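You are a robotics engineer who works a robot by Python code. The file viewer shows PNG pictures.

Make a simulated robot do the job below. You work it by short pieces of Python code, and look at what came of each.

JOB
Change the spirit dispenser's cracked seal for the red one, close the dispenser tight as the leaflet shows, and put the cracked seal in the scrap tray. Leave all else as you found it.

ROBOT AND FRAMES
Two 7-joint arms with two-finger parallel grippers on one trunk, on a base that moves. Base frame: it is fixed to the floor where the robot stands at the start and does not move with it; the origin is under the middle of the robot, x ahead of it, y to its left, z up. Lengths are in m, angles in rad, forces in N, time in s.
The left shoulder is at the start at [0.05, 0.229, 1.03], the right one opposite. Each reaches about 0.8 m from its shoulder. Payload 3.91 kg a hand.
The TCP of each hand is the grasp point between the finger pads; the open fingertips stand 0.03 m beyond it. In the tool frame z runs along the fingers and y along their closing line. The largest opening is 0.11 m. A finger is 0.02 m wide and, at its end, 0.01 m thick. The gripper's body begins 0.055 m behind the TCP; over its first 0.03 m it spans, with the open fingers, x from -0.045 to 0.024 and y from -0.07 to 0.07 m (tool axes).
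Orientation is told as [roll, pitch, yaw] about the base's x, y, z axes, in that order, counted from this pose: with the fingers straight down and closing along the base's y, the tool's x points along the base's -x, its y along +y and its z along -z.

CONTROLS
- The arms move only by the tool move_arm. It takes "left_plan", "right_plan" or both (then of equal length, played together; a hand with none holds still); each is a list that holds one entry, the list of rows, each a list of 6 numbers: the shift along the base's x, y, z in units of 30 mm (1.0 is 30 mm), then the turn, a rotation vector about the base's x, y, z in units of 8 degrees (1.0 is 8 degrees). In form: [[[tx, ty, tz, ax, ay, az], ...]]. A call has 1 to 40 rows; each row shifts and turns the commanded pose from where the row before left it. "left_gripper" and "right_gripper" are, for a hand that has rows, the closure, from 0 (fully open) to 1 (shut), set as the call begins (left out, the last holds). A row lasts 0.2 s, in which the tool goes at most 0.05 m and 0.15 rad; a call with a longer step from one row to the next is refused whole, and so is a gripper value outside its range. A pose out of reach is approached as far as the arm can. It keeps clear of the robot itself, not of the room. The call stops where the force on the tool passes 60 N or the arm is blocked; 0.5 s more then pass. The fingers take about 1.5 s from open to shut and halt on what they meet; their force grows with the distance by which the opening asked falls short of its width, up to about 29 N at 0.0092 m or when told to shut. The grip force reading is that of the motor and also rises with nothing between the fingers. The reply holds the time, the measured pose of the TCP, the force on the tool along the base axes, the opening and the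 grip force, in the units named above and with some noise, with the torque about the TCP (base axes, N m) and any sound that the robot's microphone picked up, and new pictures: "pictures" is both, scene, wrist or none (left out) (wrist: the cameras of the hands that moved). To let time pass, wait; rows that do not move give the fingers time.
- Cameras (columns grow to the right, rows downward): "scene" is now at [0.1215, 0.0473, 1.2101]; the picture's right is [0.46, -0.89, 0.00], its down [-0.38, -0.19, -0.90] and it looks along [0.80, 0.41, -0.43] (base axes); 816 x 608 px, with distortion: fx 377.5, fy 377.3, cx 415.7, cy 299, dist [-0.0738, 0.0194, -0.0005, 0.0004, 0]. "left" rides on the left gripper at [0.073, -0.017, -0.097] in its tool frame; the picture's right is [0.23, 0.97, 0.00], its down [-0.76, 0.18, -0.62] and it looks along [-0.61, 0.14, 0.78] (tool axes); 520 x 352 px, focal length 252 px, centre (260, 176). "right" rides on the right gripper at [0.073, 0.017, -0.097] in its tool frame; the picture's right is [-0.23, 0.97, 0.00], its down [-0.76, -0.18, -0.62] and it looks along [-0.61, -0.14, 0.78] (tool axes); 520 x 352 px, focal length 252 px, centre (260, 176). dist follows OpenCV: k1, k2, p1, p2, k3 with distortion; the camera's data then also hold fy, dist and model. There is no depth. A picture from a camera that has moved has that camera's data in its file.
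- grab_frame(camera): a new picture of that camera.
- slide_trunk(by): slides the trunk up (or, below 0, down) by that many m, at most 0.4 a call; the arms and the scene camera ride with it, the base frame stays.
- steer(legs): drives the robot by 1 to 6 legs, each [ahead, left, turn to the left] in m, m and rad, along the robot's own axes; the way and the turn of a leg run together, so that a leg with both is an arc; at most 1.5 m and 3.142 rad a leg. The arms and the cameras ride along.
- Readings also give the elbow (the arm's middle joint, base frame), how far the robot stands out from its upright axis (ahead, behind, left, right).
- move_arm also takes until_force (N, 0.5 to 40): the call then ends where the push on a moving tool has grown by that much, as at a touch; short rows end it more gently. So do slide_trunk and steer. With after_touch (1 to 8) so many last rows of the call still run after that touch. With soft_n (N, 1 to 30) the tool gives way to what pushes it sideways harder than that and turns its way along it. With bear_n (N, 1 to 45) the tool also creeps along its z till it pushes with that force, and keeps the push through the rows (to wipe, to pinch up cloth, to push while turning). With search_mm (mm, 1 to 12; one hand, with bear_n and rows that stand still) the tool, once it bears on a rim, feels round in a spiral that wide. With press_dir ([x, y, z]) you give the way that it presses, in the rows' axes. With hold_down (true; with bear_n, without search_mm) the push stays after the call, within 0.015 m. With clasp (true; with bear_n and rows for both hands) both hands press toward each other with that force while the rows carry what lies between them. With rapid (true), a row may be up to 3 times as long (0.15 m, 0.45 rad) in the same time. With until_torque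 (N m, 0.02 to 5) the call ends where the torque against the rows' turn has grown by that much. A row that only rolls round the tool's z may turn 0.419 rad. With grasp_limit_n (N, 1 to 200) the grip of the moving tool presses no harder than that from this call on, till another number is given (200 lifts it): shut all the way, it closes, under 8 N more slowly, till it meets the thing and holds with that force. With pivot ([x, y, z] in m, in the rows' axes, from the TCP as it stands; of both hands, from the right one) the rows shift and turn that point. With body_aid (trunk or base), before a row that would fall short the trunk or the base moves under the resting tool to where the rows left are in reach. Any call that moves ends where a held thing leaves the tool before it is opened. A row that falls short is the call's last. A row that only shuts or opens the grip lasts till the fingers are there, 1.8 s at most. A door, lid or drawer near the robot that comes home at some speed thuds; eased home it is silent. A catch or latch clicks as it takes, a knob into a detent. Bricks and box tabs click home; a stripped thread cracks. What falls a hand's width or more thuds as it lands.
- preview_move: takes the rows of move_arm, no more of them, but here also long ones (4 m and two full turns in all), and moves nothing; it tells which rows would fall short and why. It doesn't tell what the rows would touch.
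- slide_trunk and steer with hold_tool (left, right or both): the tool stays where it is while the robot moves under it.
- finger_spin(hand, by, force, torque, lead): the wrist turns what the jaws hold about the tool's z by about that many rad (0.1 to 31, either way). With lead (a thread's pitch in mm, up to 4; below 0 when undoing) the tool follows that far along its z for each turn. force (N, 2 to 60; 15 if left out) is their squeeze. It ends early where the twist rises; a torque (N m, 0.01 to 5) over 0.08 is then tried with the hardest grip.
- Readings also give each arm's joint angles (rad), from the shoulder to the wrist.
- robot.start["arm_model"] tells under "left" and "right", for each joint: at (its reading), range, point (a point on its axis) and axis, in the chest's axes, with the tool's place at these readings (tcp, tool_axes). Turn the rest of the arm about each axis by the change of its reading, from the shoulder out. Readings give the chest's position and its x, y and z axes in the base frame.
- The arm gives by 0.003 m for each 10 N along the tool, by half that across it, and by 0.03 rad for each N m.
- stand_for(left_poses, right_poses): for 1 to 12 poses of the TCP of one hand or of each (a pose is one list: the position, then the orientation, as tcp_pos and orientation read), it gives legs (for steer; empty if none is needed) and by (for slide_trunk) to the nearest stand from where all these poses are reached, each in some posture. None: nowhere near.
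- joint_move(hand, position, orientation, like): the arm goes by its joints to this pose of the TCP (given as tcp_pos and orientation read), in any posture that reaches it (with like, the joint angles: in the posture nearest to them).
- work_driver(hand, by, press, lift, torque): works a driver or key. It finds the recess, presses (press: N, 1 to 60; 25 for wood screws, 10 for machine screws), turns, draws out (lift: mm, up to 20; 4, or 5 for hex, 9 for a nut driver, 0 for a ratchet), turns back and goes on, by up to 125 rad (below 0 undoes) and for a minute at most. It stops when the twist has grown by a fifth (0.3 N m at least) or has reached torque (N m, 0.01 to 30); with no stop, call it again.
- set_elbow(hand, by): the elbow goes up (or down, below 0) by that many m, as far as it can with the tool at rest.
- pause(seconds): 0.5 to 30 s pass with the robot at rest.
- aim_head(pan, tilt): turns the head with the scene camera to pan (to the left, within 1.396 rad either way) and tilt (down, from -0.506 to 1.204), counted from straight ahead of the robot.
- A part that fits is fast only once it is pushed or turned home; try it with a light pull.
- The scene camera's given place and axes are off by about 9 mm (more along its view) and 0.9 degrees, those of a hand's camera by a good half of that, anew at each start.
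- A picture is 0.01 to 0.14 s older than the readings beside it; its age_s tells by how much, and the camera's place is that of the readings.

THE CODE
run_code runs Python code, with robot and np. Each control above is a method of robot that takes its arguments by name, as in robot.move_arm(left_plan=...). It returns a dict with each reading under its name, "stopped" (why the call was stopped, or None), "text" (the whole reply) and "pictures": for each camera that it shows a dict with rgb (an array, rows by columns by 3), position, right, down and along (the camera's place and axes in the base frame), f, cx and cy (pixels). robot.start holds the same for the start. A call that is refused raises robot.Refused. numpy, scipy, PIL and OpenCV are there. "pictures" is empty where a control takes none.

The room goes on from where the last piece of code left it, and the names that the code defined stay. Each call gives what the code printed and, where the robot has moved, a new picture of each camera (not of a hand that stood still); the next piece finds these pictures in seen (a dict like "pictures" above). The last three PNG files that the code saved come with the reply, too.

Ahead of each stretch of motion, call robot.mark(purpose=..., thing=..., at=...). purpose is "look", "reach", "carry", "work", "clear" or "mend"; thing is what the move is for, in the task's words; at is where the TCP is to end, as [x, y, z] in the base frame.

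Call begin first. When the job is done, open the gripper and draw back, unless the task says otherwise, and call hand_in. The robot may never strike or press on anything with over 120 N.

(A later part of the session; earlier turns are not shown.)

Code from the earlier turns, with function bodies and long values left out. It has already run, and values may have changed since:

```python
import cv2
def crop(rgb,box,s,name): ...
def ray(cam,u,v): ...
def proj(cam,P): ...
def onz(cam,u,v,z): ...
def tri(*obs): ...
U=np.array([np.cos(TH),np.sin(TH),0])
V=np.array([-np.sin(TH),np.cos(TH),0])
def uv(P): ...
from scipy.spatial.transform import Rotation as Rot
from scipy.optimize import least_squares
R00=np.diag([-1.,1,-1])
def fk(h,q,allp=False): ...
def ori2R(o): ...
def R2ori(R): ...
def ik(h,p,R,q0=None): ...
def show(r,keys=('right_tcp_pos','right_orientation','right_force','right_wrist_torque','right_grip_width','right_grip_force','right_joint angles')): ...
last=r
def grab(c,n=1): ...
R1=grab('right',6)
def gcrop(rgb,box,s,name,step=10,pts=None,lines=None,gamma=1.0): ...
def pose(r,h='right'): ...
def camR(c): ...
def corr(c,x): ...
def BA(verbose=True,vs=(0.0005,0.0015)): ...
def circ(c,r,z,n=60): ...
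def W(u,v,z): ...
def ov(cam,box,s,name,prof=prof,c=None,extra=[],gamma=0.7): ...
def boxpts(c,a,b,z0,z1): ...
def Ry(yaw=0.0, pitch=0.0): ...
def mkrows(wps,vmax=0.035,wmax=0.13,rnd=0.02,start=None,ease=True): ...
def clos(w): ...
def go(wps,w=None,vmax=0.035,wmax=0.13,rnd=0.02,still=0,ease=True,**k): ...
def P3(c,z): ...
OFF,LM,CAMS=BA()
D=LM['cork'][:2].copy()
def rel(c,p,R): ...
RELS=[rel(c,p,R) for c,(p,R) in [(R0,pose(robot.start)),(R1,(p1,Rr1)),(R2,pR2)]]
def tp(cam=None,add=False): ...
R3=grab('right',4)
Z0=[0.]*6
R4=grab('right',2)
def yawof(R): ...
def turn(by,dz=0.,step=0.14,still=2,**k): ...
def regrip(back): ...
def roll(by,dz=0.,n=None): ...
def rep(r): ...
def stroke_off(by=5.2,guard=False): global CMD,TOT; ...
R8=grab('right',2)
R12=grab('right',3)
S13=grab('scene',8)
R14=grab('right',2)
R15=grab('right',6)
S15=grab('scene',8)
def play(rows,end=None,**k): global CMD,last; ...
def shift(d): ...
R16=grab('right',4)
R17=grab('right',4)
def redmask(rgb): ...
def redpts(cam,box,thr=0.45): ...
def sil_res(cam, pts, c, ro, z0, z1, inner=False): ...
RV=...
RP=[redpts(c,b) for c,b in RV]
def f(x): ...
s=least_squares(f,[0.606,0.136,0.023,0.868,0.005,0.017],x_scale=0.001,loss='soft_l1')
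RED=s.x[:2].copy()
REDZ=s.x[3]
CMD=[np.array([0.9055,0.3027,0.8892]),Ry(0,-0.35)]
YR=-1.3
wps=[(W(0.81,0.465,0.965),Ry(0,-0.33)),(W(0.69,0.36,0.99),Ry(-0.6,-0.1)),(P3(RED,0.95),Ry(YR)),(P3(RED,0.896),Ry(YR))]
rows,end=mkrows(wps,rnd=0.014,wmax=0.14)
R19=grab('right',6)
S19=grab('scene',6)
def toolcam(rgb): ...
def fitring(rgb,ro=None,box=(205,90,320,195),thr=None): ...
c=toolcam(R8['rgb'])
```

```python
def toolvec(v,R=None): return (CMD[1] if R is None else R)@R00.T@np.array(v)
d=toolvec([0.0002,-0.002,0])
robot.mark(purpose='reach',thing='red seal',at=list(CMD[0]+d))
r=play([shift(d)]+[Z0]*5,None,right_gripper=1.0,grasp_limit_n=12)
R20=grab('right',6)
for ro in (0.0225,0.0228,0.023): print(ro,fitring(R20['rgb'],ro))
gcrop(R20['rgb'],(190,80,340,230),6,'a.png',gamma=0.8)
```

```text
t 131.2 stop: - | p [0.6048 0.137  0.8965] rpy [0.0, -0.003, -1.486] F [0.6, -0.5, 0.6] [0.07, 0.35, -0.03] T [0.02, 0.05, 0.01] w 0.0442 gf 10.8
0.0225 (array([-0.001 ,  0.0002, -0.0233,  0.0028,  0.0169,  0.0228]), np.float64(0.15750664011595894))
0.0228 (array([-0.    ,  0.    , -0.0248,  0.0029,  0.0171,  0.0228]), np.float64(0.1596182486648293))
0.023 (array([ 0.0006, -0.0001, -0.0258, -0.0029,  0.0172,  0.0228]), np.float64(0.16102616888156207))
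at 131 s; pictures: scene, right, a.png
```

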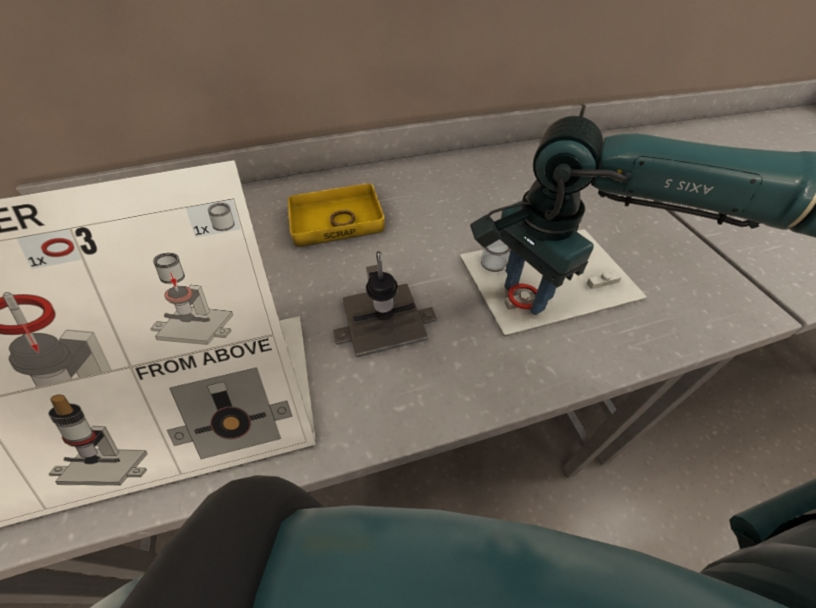

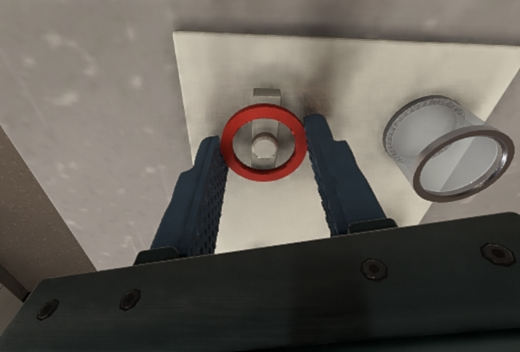

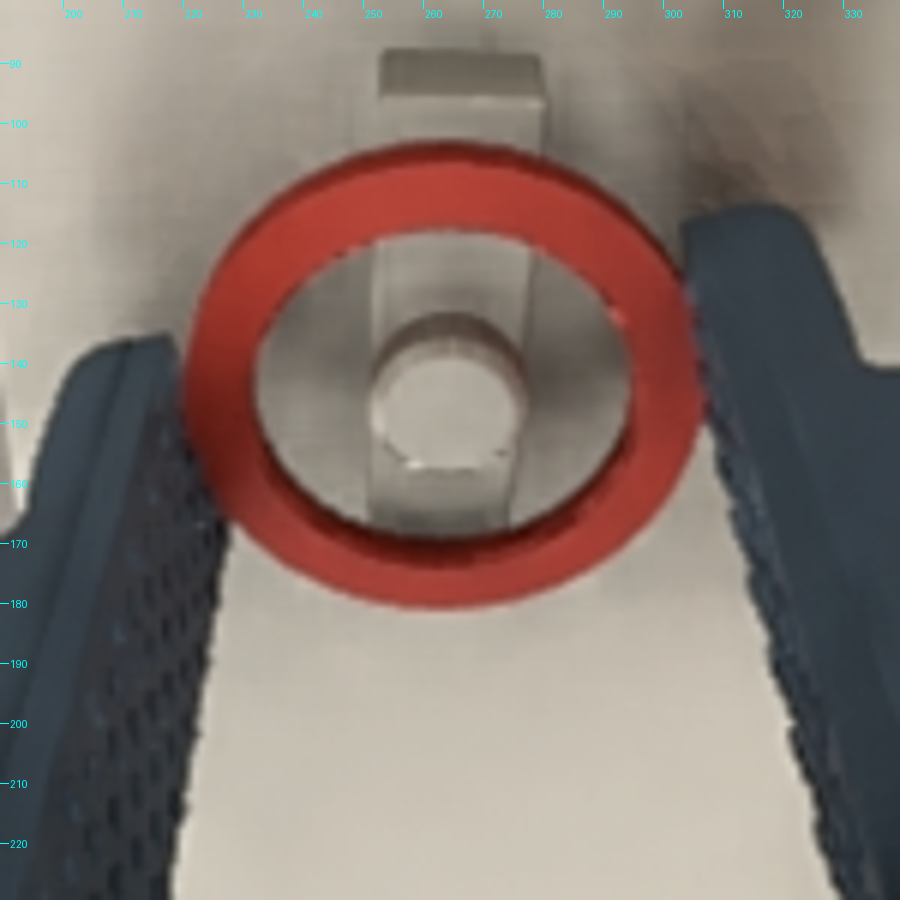

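```python
robot.mark(purpose='carry',thing='red seal',at=list(P3(D,0.958)))
wps=[(P3(CMD[0],0.945),Ry(YR)),(P3(D,1.045)-0.06*V,Ry(-0.15)),(P3(D,1.04),Ry(0)),(P3(D,0.972),Ry(0))]
rows,end=mkrows(wps,rnd=0.011,wmax=0.145,vmax=0.033)
print(np.array([uv(p) for p in CMD[0]+np.cumsum(np.array(rows)[:,:3],0)*0.03]))
r=play(rows+[Z0],end)
R21=grab('right',6);S21=grab('scene',6)
for ro in (0.0225,0.0228): print(ro,fitring(R21['rgb'],ro))
gcrop(R21['rgb'],(190,70,340,220),6,'a.png',gamma=0.6)
gcrop(S21['rgb'],(335,235,425,320),11,'c.png',gamma=0.7)
```

```text
[[0.5652 0.2519 0.9068]
 [0.5652 0.2521 0.9297]
 [0.5664 0.2606 0.9509]
 [0.5686 0.2771 0.9629]
 [0.5709 0.2937 0.9747]
 [0.5732 0.3103 0.9865]
 [0.5755 0.327  0.9983]
 [0.5778 0.3436 1.0101]
 [0.58   0.3603 1.0219]
 [0.5823 0.3769 1.0337]
 [0.5842 0.3959 1.0432]
 [0.5845 0.425  1.0423]
 [0.5845 0.4497 1.0341]
 [0.5845 0.4528 1.006 ]
 [0.5845 0.4528 0.9828]
 [0.5845 0.4528 0.972 ]]
t 135.0 stop: - | p [0.6601 0.3307 0.9706] rpy [0.001, -0.002, -0.186] F [-0.8, -0.3, 0.1]  T [0.03, 0.01, 0.01] w 0.0442 gf 10.6
Traceback (most recent call last):
  File "code44", line 8, in <module>
    for ro in (0.0225,0.0228): print(ro,fitring(R21['rgb'],ro))
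                                        ~~~~~~~^^^^^^^^^^^^^^^
  File "code42", line 8, in fitring
    c=toolcam(rgb);po,pi=redpts(c,box)
                   ^^^^^
ValueError: not enough values to unpack (expected 2, got 1)
at 135 s; pictures: scene, right
```

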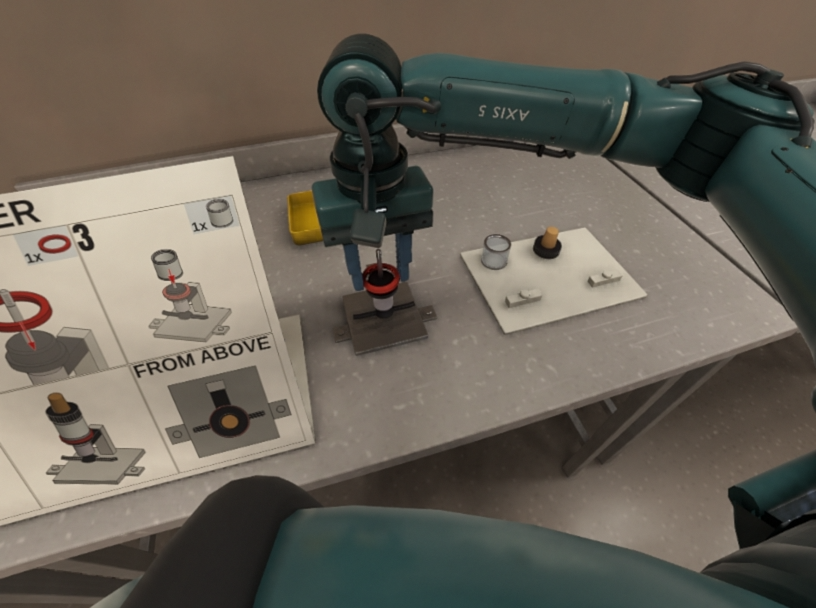

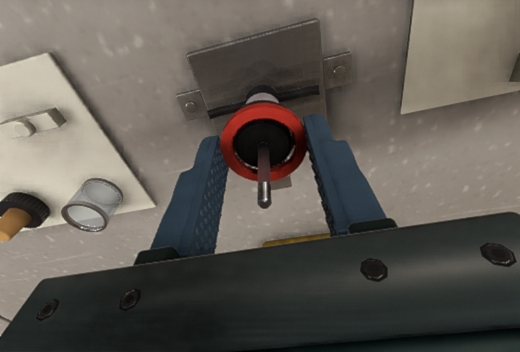

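```python
def tv(cam,z,name,c=(0,0),box=(200,75,330,235),s=7,prof=None,g=0.55):
    prof=prof or [(0.0165,0.9385),(0.0143,0.9405),(0.0027,0.9405),(0.0027,0.976),(0.002,0.9865),(0.0215,0.928)]
    ov(toolcam(cam['rgb']),box,s,name,prof=[(r,zz-z) for r,zz in prof],c=c,gamma=g)
tv(R16,0.9572,'a.png');tv(R21,0.9706,'b.png')
gcrop(S21['rgb'],(335,235,425,320),11,'c.png',gamma=0.7)
```

```text
at 135 s; pictures: a.png, b.png, c.png
```

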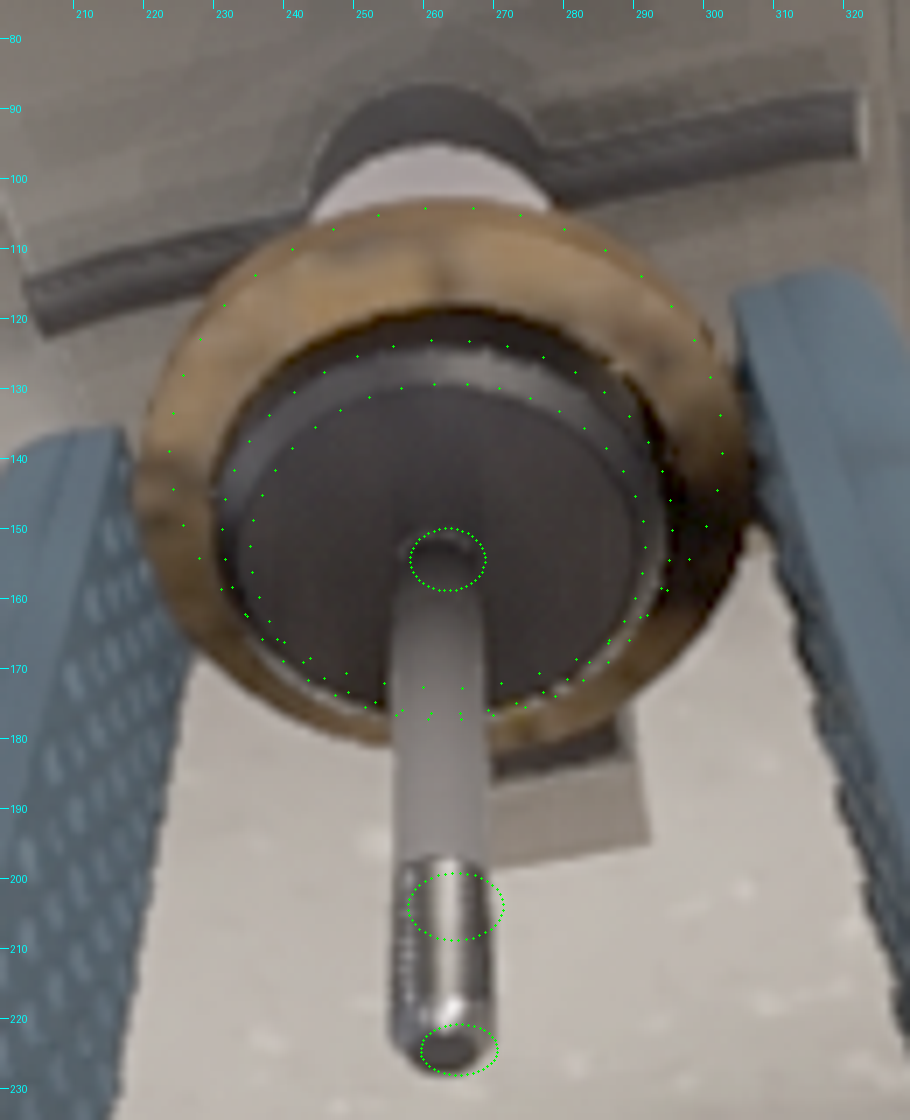

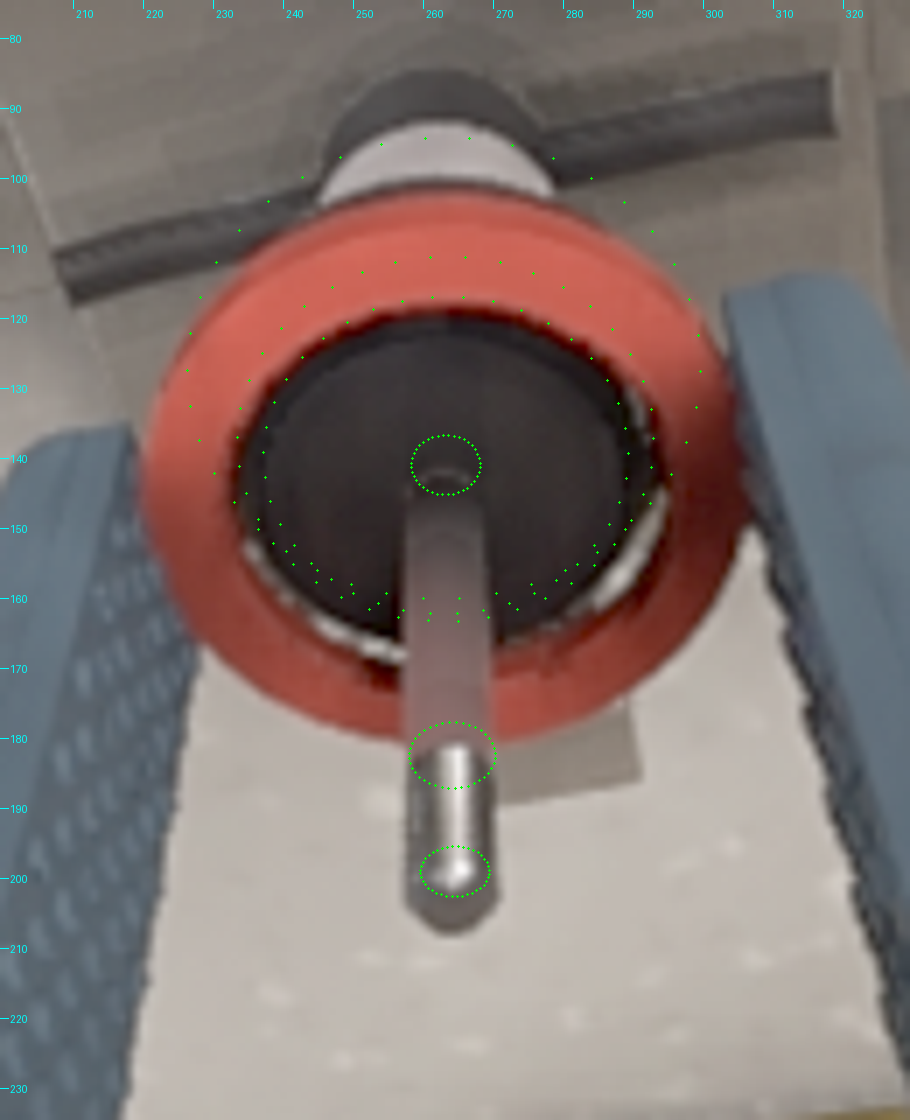

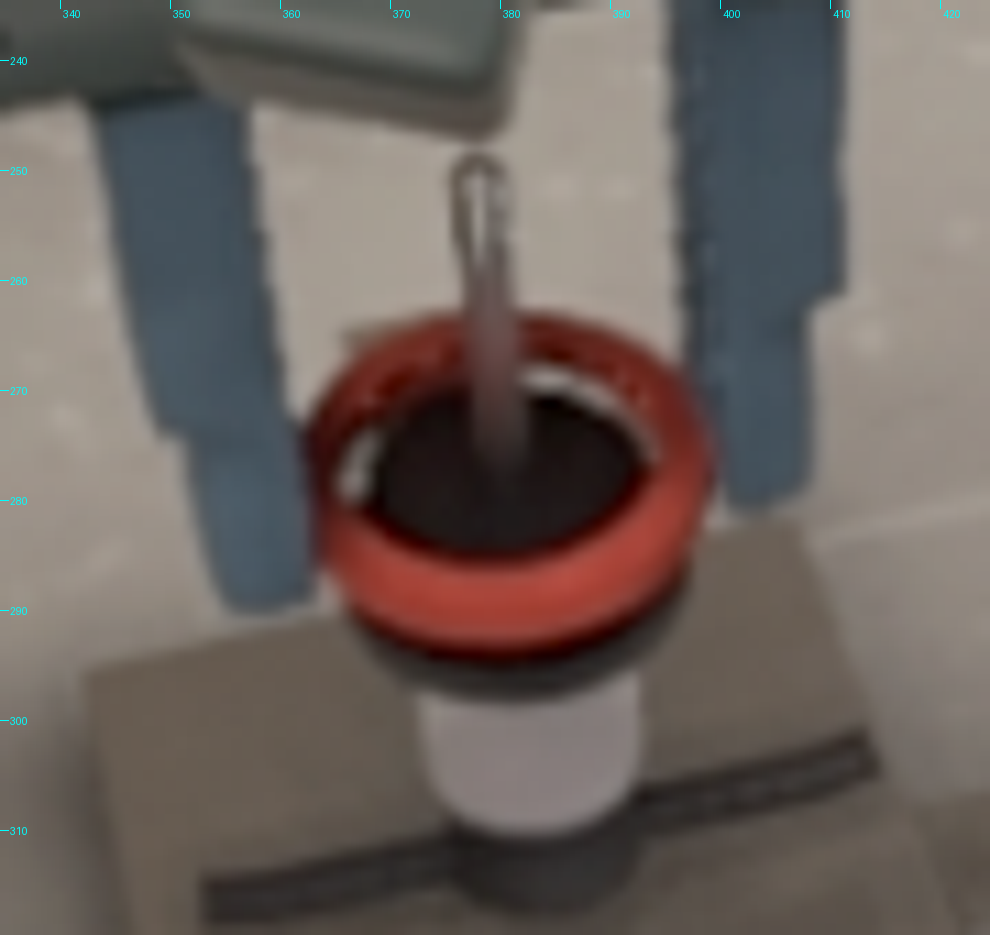

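```python
TC=toolcam(None)
REF16=[((262.9,224.9),0.9865),((261.9,151.4),0.9405),((292.5,194.9),0.934),((322.6,92.2),0.883),((204.2,118.8),0.883)]
X16=np.array([onz(TC,*p,z-0.9572) for p,z in REF16]);print(X16)
def solve_shift(obs):
    idx=[i for i,o in enumerate(obs) if o is not None]
    s=least_squares(lambda t:(proj(TC,X16[idx]+t)-np.array([obs[i] for i in idx])).ravel(),[0,0,0.],x_scale=0.001)
    return s.x,s.fun.round(1)
t,res=solve_shift([(263.6,204.8),(262.8,141.4),(291.2,185.9),(318.7,89.4),(208.3,114.3)]);print(t,res,'axis in tool frame',X16[0]+t)
```

```text
[[ 0.     -0.0008  0.0293]
 [-0.002  -0.0004 -0.0167]
 [ 0.0372  0.0099 -0.0232]
 [-0.0015  0.0411 -0.0742]
 [-0.0017 -0.0418 -0.0742]]
[ 0.0025 -0.0001 -0.0127] [ 0.1  0.2 -0.2  1.1 -0.2 -1.4  0.5 -0.3 -0.1  0. ] axis in tool frame [ 0.0025 -0.0009  0.0166]
at 135 s; pictures: none, as the robot has not moved
```

```python
d=toolvec([0.0021,-0.0006,-0.0008])
rows=[shift(d)]+[[0,0,-0.06,0,0,0]]*9
xy=CMD[0]+d;Rk=CMD[1].copy()
r=play(rows,None,until_force=3)
CMD=[P3(D,pose(r)[0][2]),Rk]
R22=grab('right',6);S22=grab('scene',6)
tv(R22,pose(r)[0][2],'b.png')
gcrop(S22['rgb'],(335,235,425,320),11,'c.png',gamma=0.7)
```

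```text
t 136.4 stop: stopped in row 5 (right hand): the force on the tool changed | p [0.6627 0.3299 0.9678] rpy [0.001, -0.002, -0.186] F [-0.4, 0.3, 0.5]  T [0.02, 0.04, 0.0] w 0.0442 gf 11.0
at 136 s; pictures: scene, b.png, c.png
```

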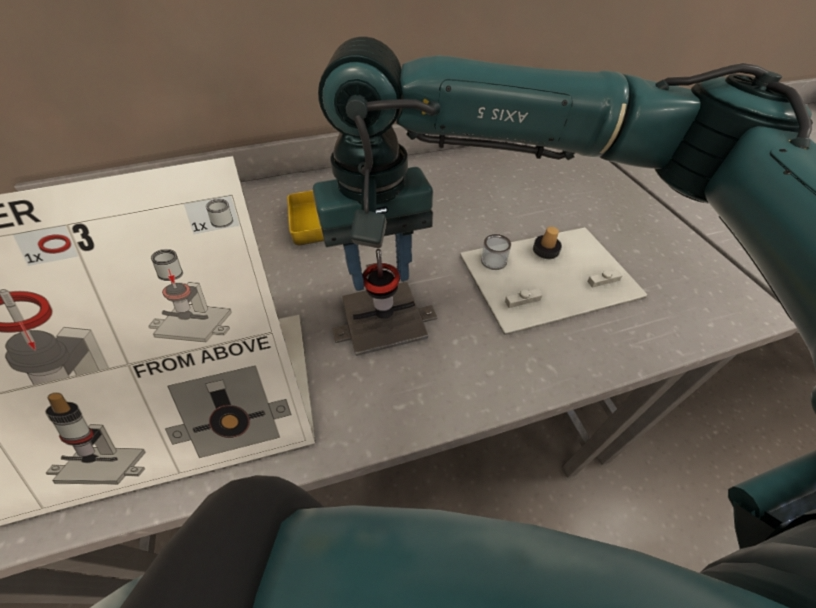

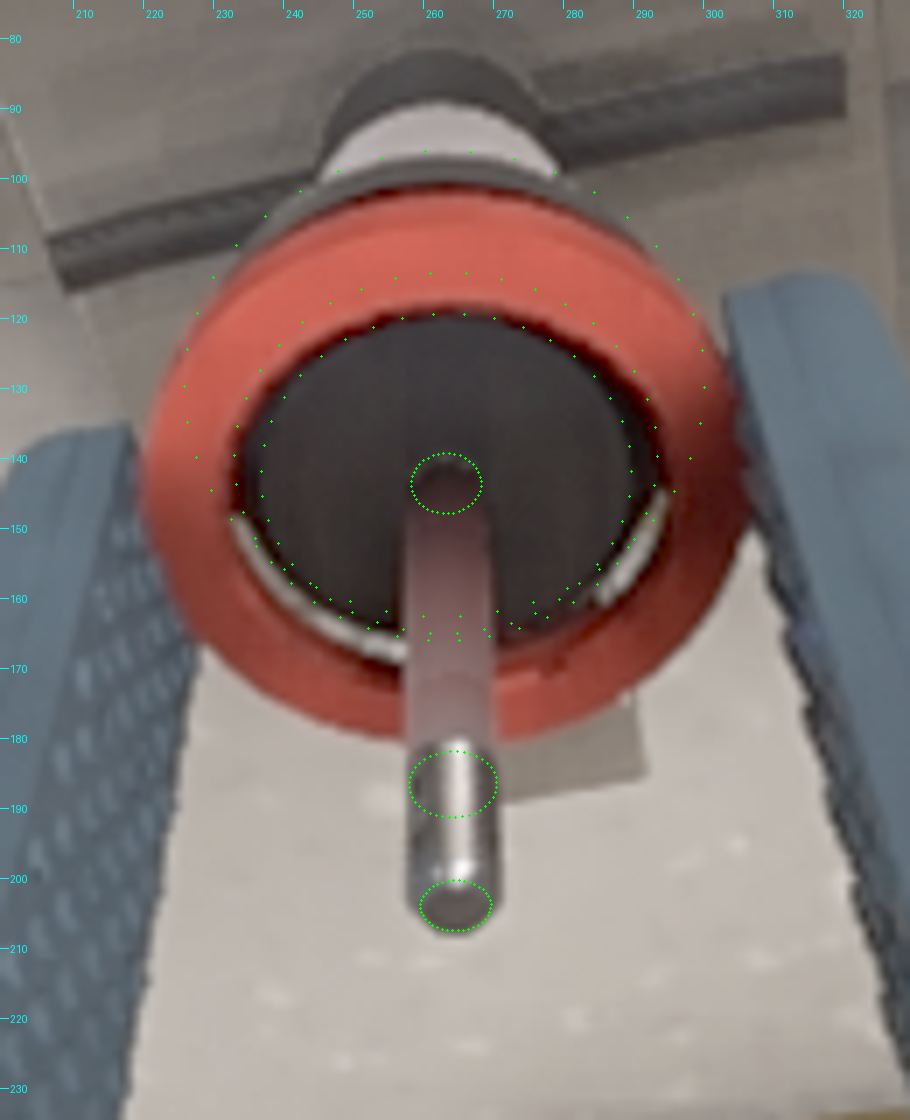

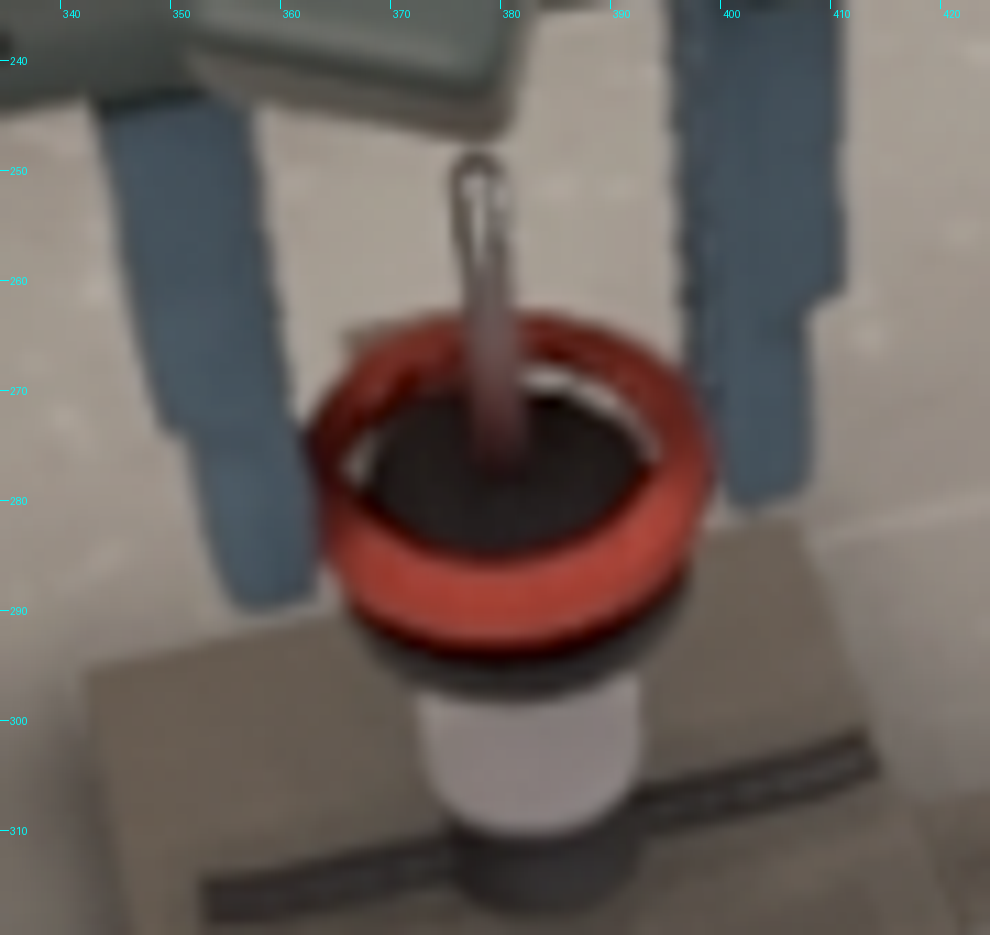

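```python
R22=grab('right',16)
def stretch(rgb,lo,hi): return np.clip((rgb.astype(float)-lo)/(hi-lo)*255,0,255).astype(np.uint8)
print(R22['rgb'][130,255],R22['rgb'][150,240],R16['rgb'][140,255])
gcrop(stretch(R22['rgb'],0,70),(222,105,304,182),12,'a.png',step=5)
gcrop(stretch(R15['rgb'],0,90),(226,105,308,182),12,'b.png',step=5)
gcrop(stretch(R17['rgb'],0,90),(215,80,310,182),10,'c.png',step=5)
print(solve_shift([(263.9,204.5),(263.4,140.2),(292.1,185.4),(320.4,86.6),(207.4,112.8)]))
```

```text
[20 18 19] [15 12 11] [22 19 20]
(array([ 0.    ,  0.0006, -0.0101]), array([ 0.3,  0.4, -0.5,  0.7, -0.2, -1.4,  0.3,  0.1, -0. , -0.3]))
at 136 s; pictures: a.png, b.png, c.png
```

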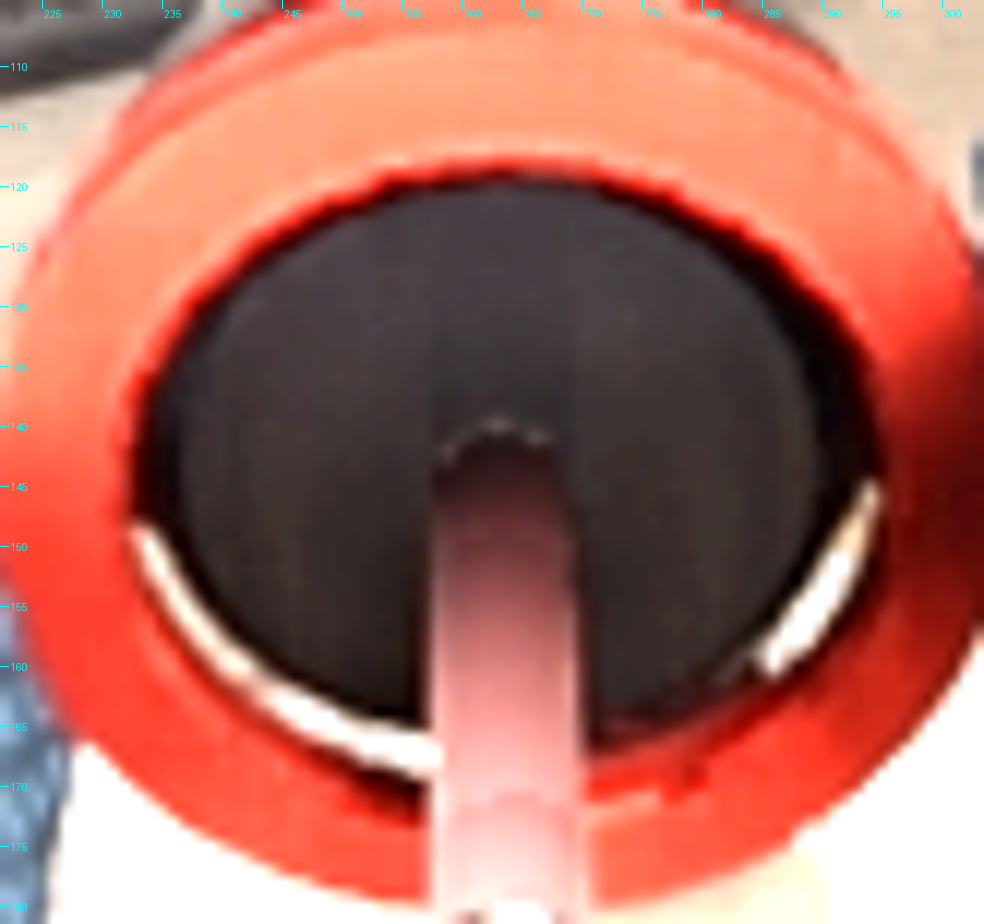

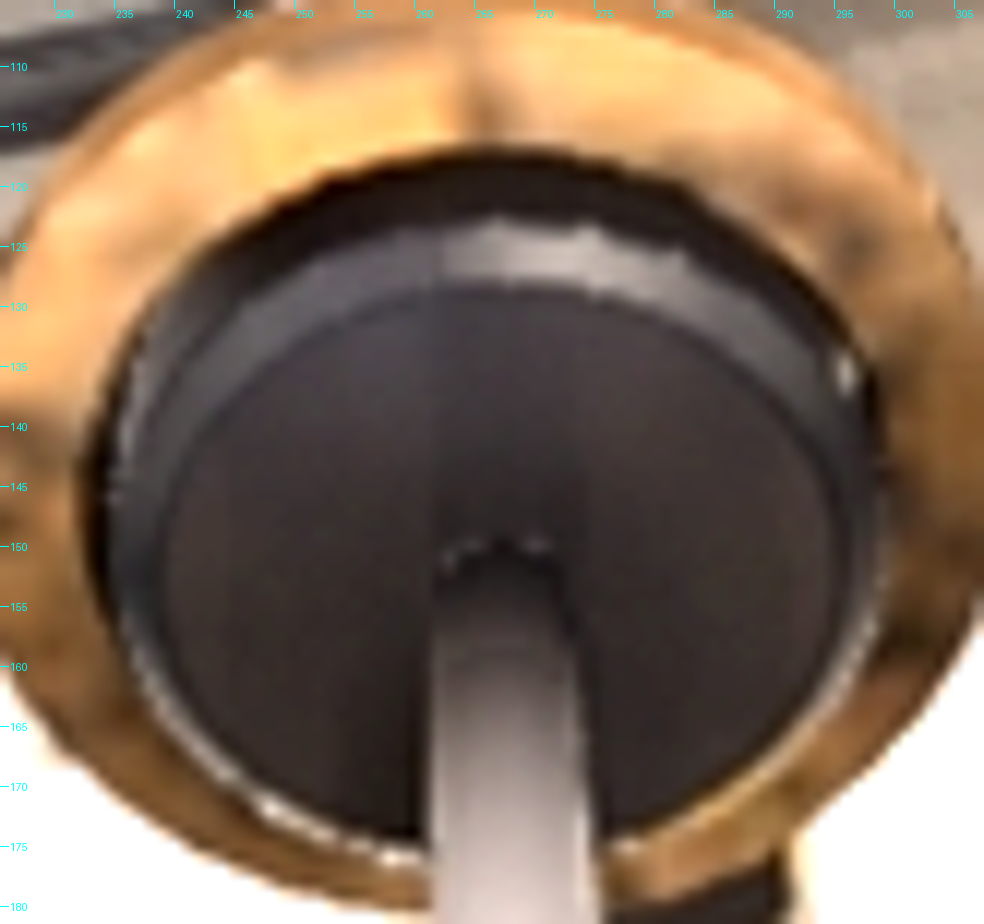

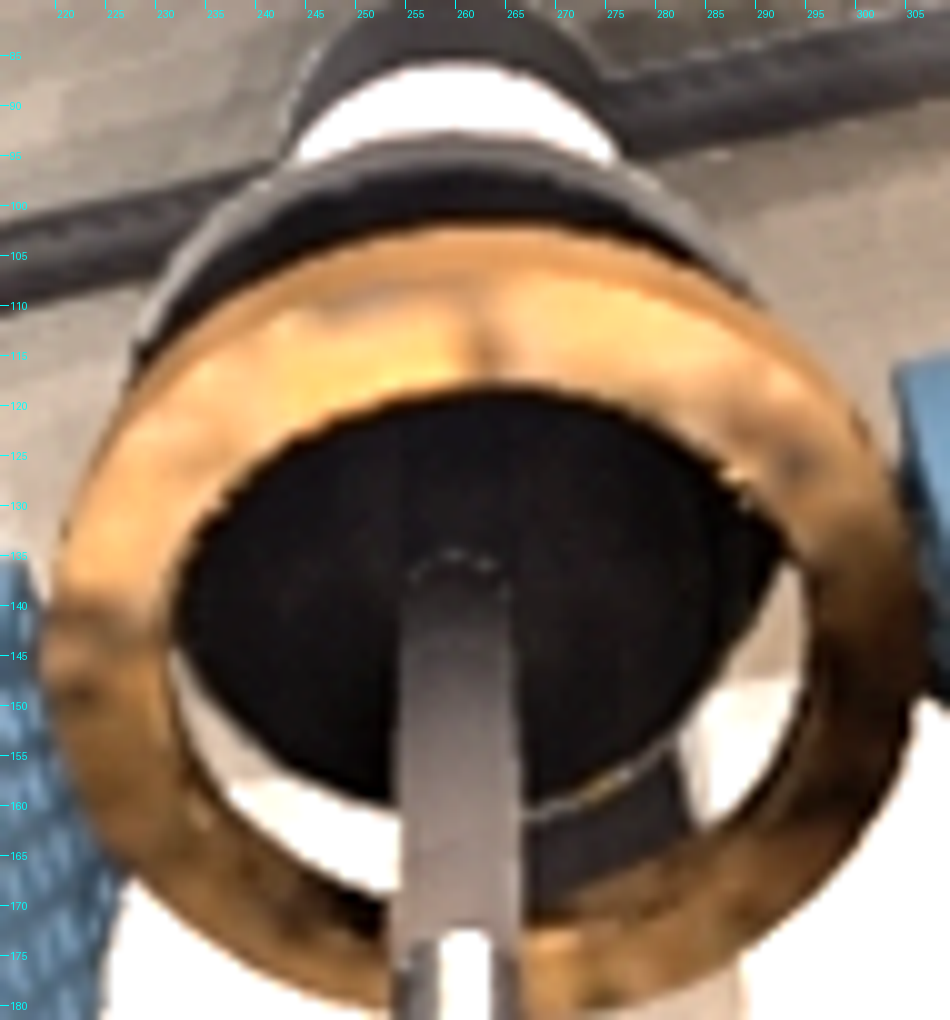

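```python
robot.mark(purpose='work',thing='red seal',at=list(P3(D,0.9575)))
r=play([Z0]*5,None,right_gripper=1.0,grasp_limit_n=24,bear_n=8,search_mm=2)
R23=grab('right',6);S23=grab('scene',6)
tv(R23,pose(r)[0][2],'b.png')
gcrop(S23['rgb'],(335,235,425,320),11,'c.png',gamma=0.7)
```

```text
t 153.9 stop: - | p [0.6619 0.3302 0.9572] rpy [0.0, 0.0, -0.197] F [-0.4, 1.4, 5.4] [-1.15, 0.18, 7.52] T [-0.04, 0.05, 0.09] w 0.0438 gf 22.7
    the right tool went since the first touch: [0.0005, 0.0, -0.0022]
at 154 s; pictures: scene, right, b.png, c.png
```

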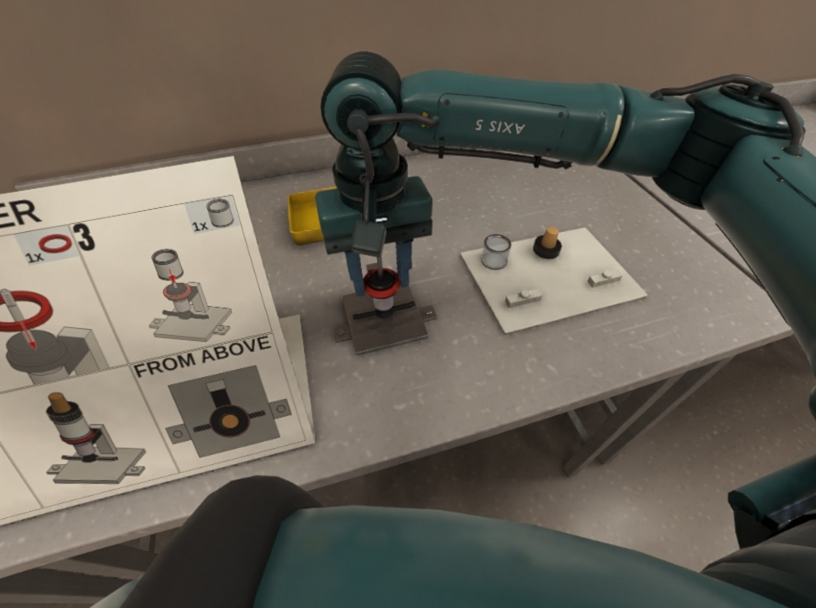

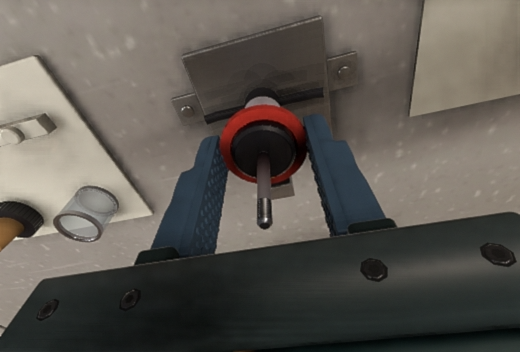

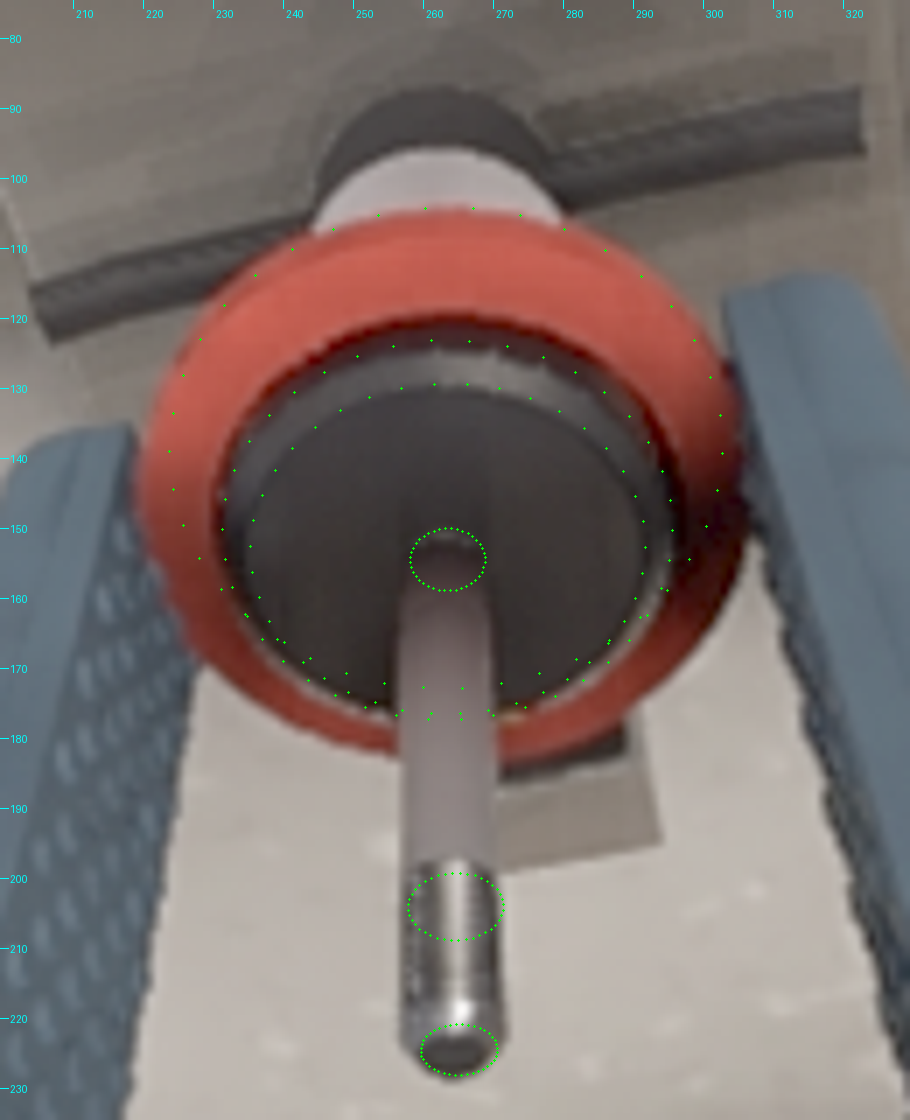

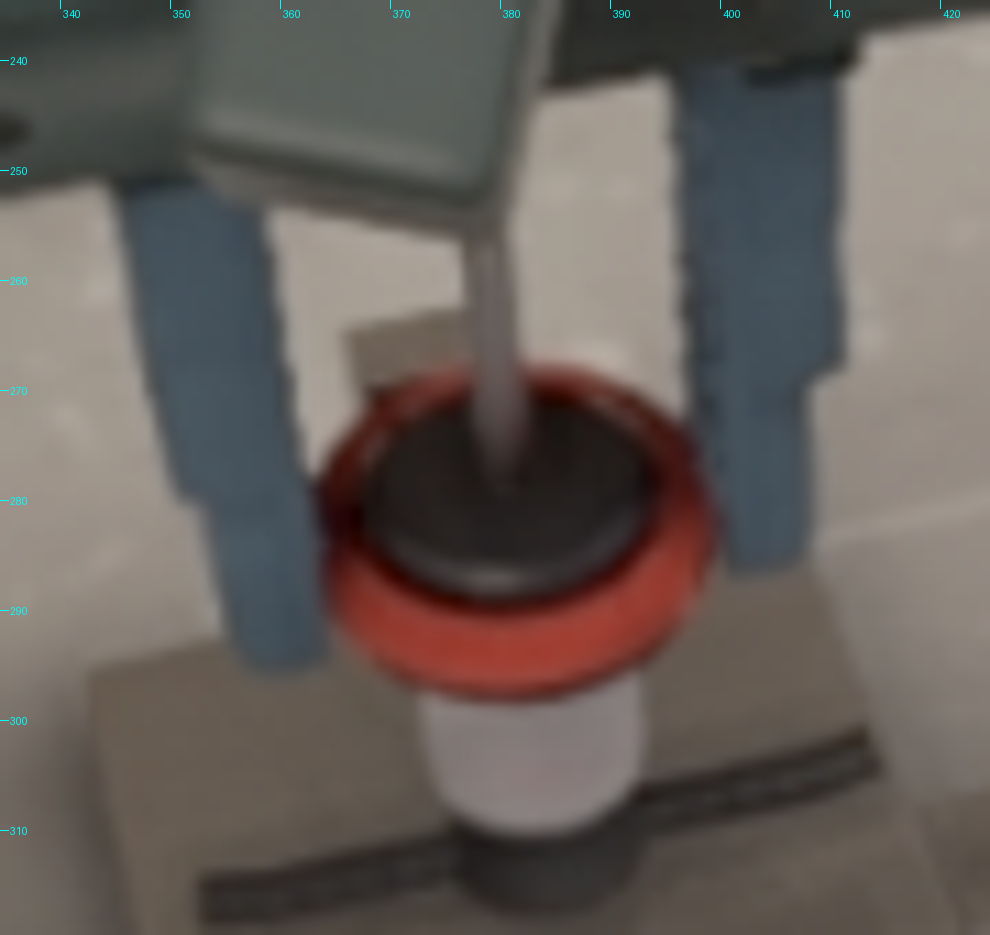

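```python
robot.mark(purpose='clear',thing='red seal',at=list(P3(D,0.958)))
r=play([Z0],None,right_gripper=clos(0.058))
R24=grab('right',10);S24=grab('scene',8)
gcrop(R24['rgb'],(210,90,320,195),9,'a.png',gamma=0.6,step=5)
gcrop(R15['rgb'],(213,89,323,194),9,'b.png',gamma=0.6,step=5)
A=np.hstack([S15['rgb'][257:317,350:412],S24['rgb'][255:315,350:412]])
gcrop(A,(0,0,124,60),11,'c.png',gamma=0.6)
```

```text
t 154.9 stop: - | p [0.6621 0.3298 0.9573] rpy [0.0, 0.0, -0.197] F [-0.1, 0.2, -0.4] [0.01, 0.16, -0.26] T [0.01, -0.02, 0.03] w 0.0577 gf 0.1
at 155 s; pictures: scene, right, a.png, b.png, c.png
```

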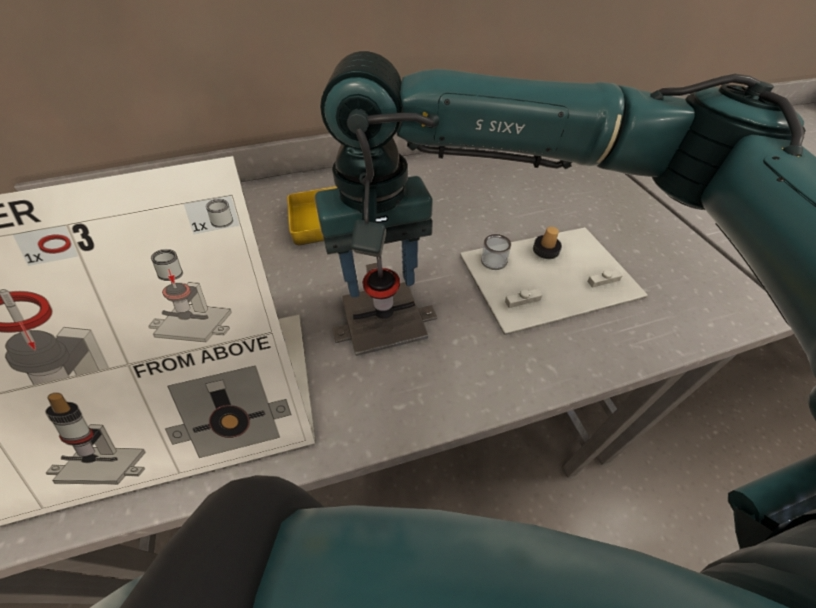

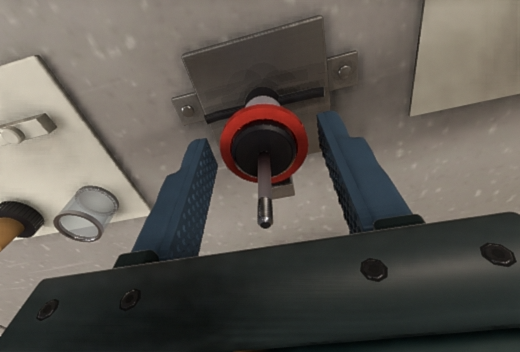

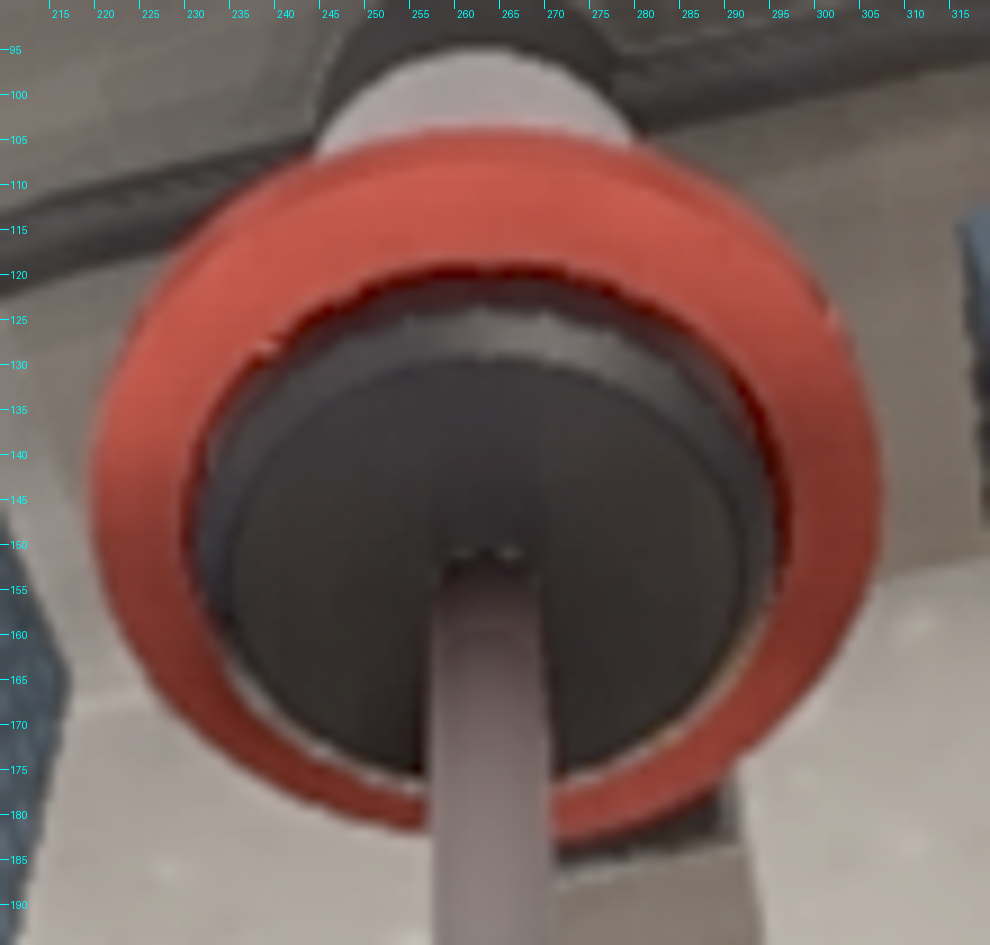

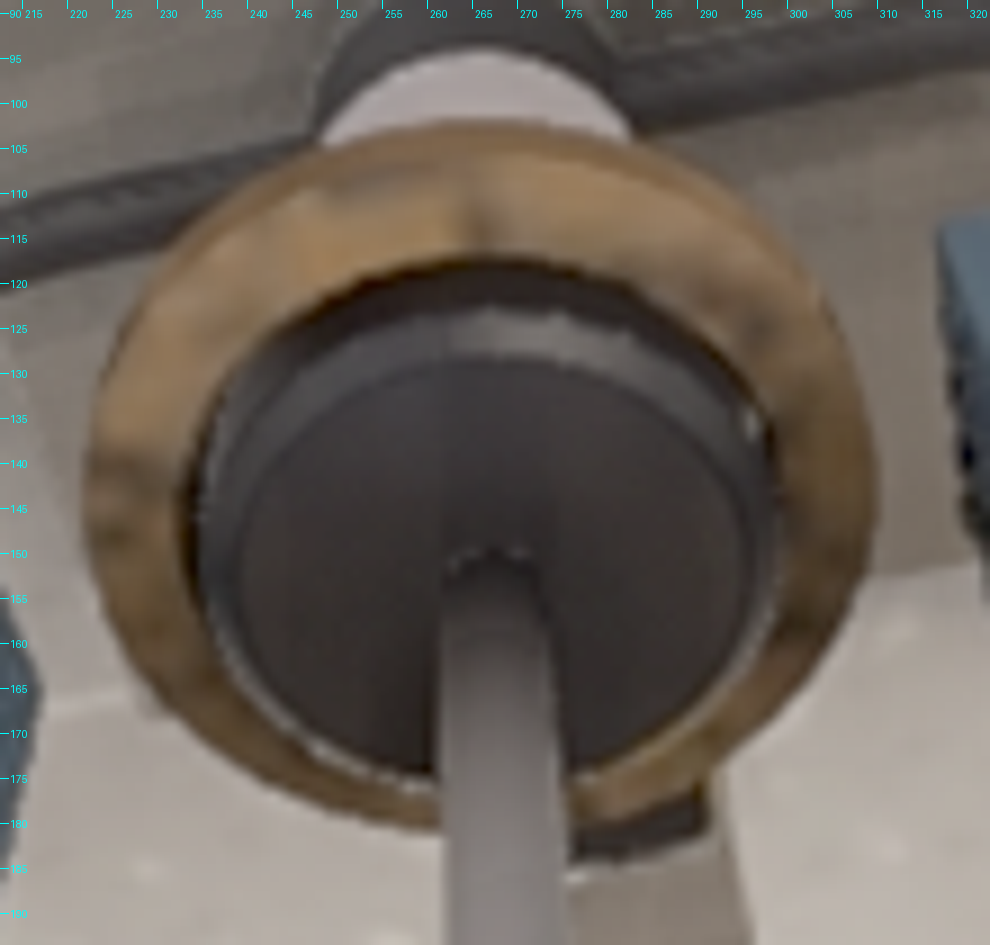

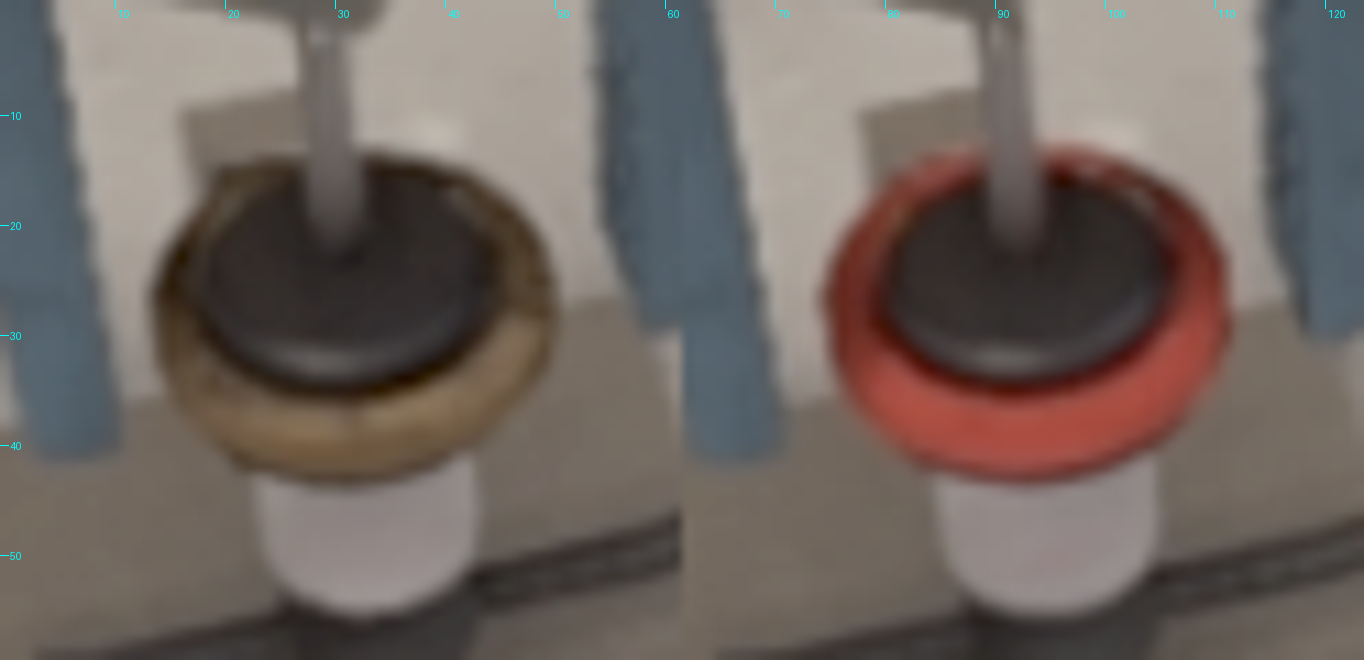

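```python
CMD=[np.array([0.662,0.330,0.9573]),pose(last)[1]]
GL=np.array([0.6927,0.1268,0.8997])
robot.mark(purpose='reach',thing='dispenser glass',at=list(GL))
wps=[(P3(CMD[0],1.04),Ry(0)),(P3(D,1.04)-0.07*V+0.025*U,Ry(0)),(P3(GL,0.965),Ry(-0.005)),(GL+[0,0,0.0005],Ry(-0.005))]
rows,end=mkrows(wps,rnd=0.011)
print(np.array([uv(p) for p in CMD[0]+np.cumsum(np.array(rows)[:,:3],0)*0.03]))
r=play(rows+[Z0],end)
R25=grab('right',6)
gcrop(np.hstack([R14['rgb'][85:210,205:320],R25['rgb'][85:210,205:320]]),(0,0,230,125),6,'a.png',gamma=0.7)
```

```text
[[0.5851 0.4526 0.969 ]
 [0.5851 0.4526 0.9939]
 [0.5853 0.452  1.0265]
 [0.5919 0.4331 1.0399]
 [0.6028 0.4018 1.0399]
 [0.6134 0.3722 1.0332]
 [0.6234 0.3449 1.017 ]
 [0.6333 0.3178 1.0005]
 [0.6433 0.2906 0.984 ]
 [0.6525 0.2653 0.9664]
 [0.6547 0.2593 0.9368]
 [0.6547 0.2593 0.9119]
 [0.6547 0.2593 0.9002]]
t 157.9 stop: - | p [0.6933 0.1244 0.8986] rpy [0.001, -0.001, -0.184] F [0.0, 0.9, 0.0]  T [-0.02, -0.02, -0.01] w 0.0577 gf 0.1
at 158 s; pictures: scene, right, a.png
```

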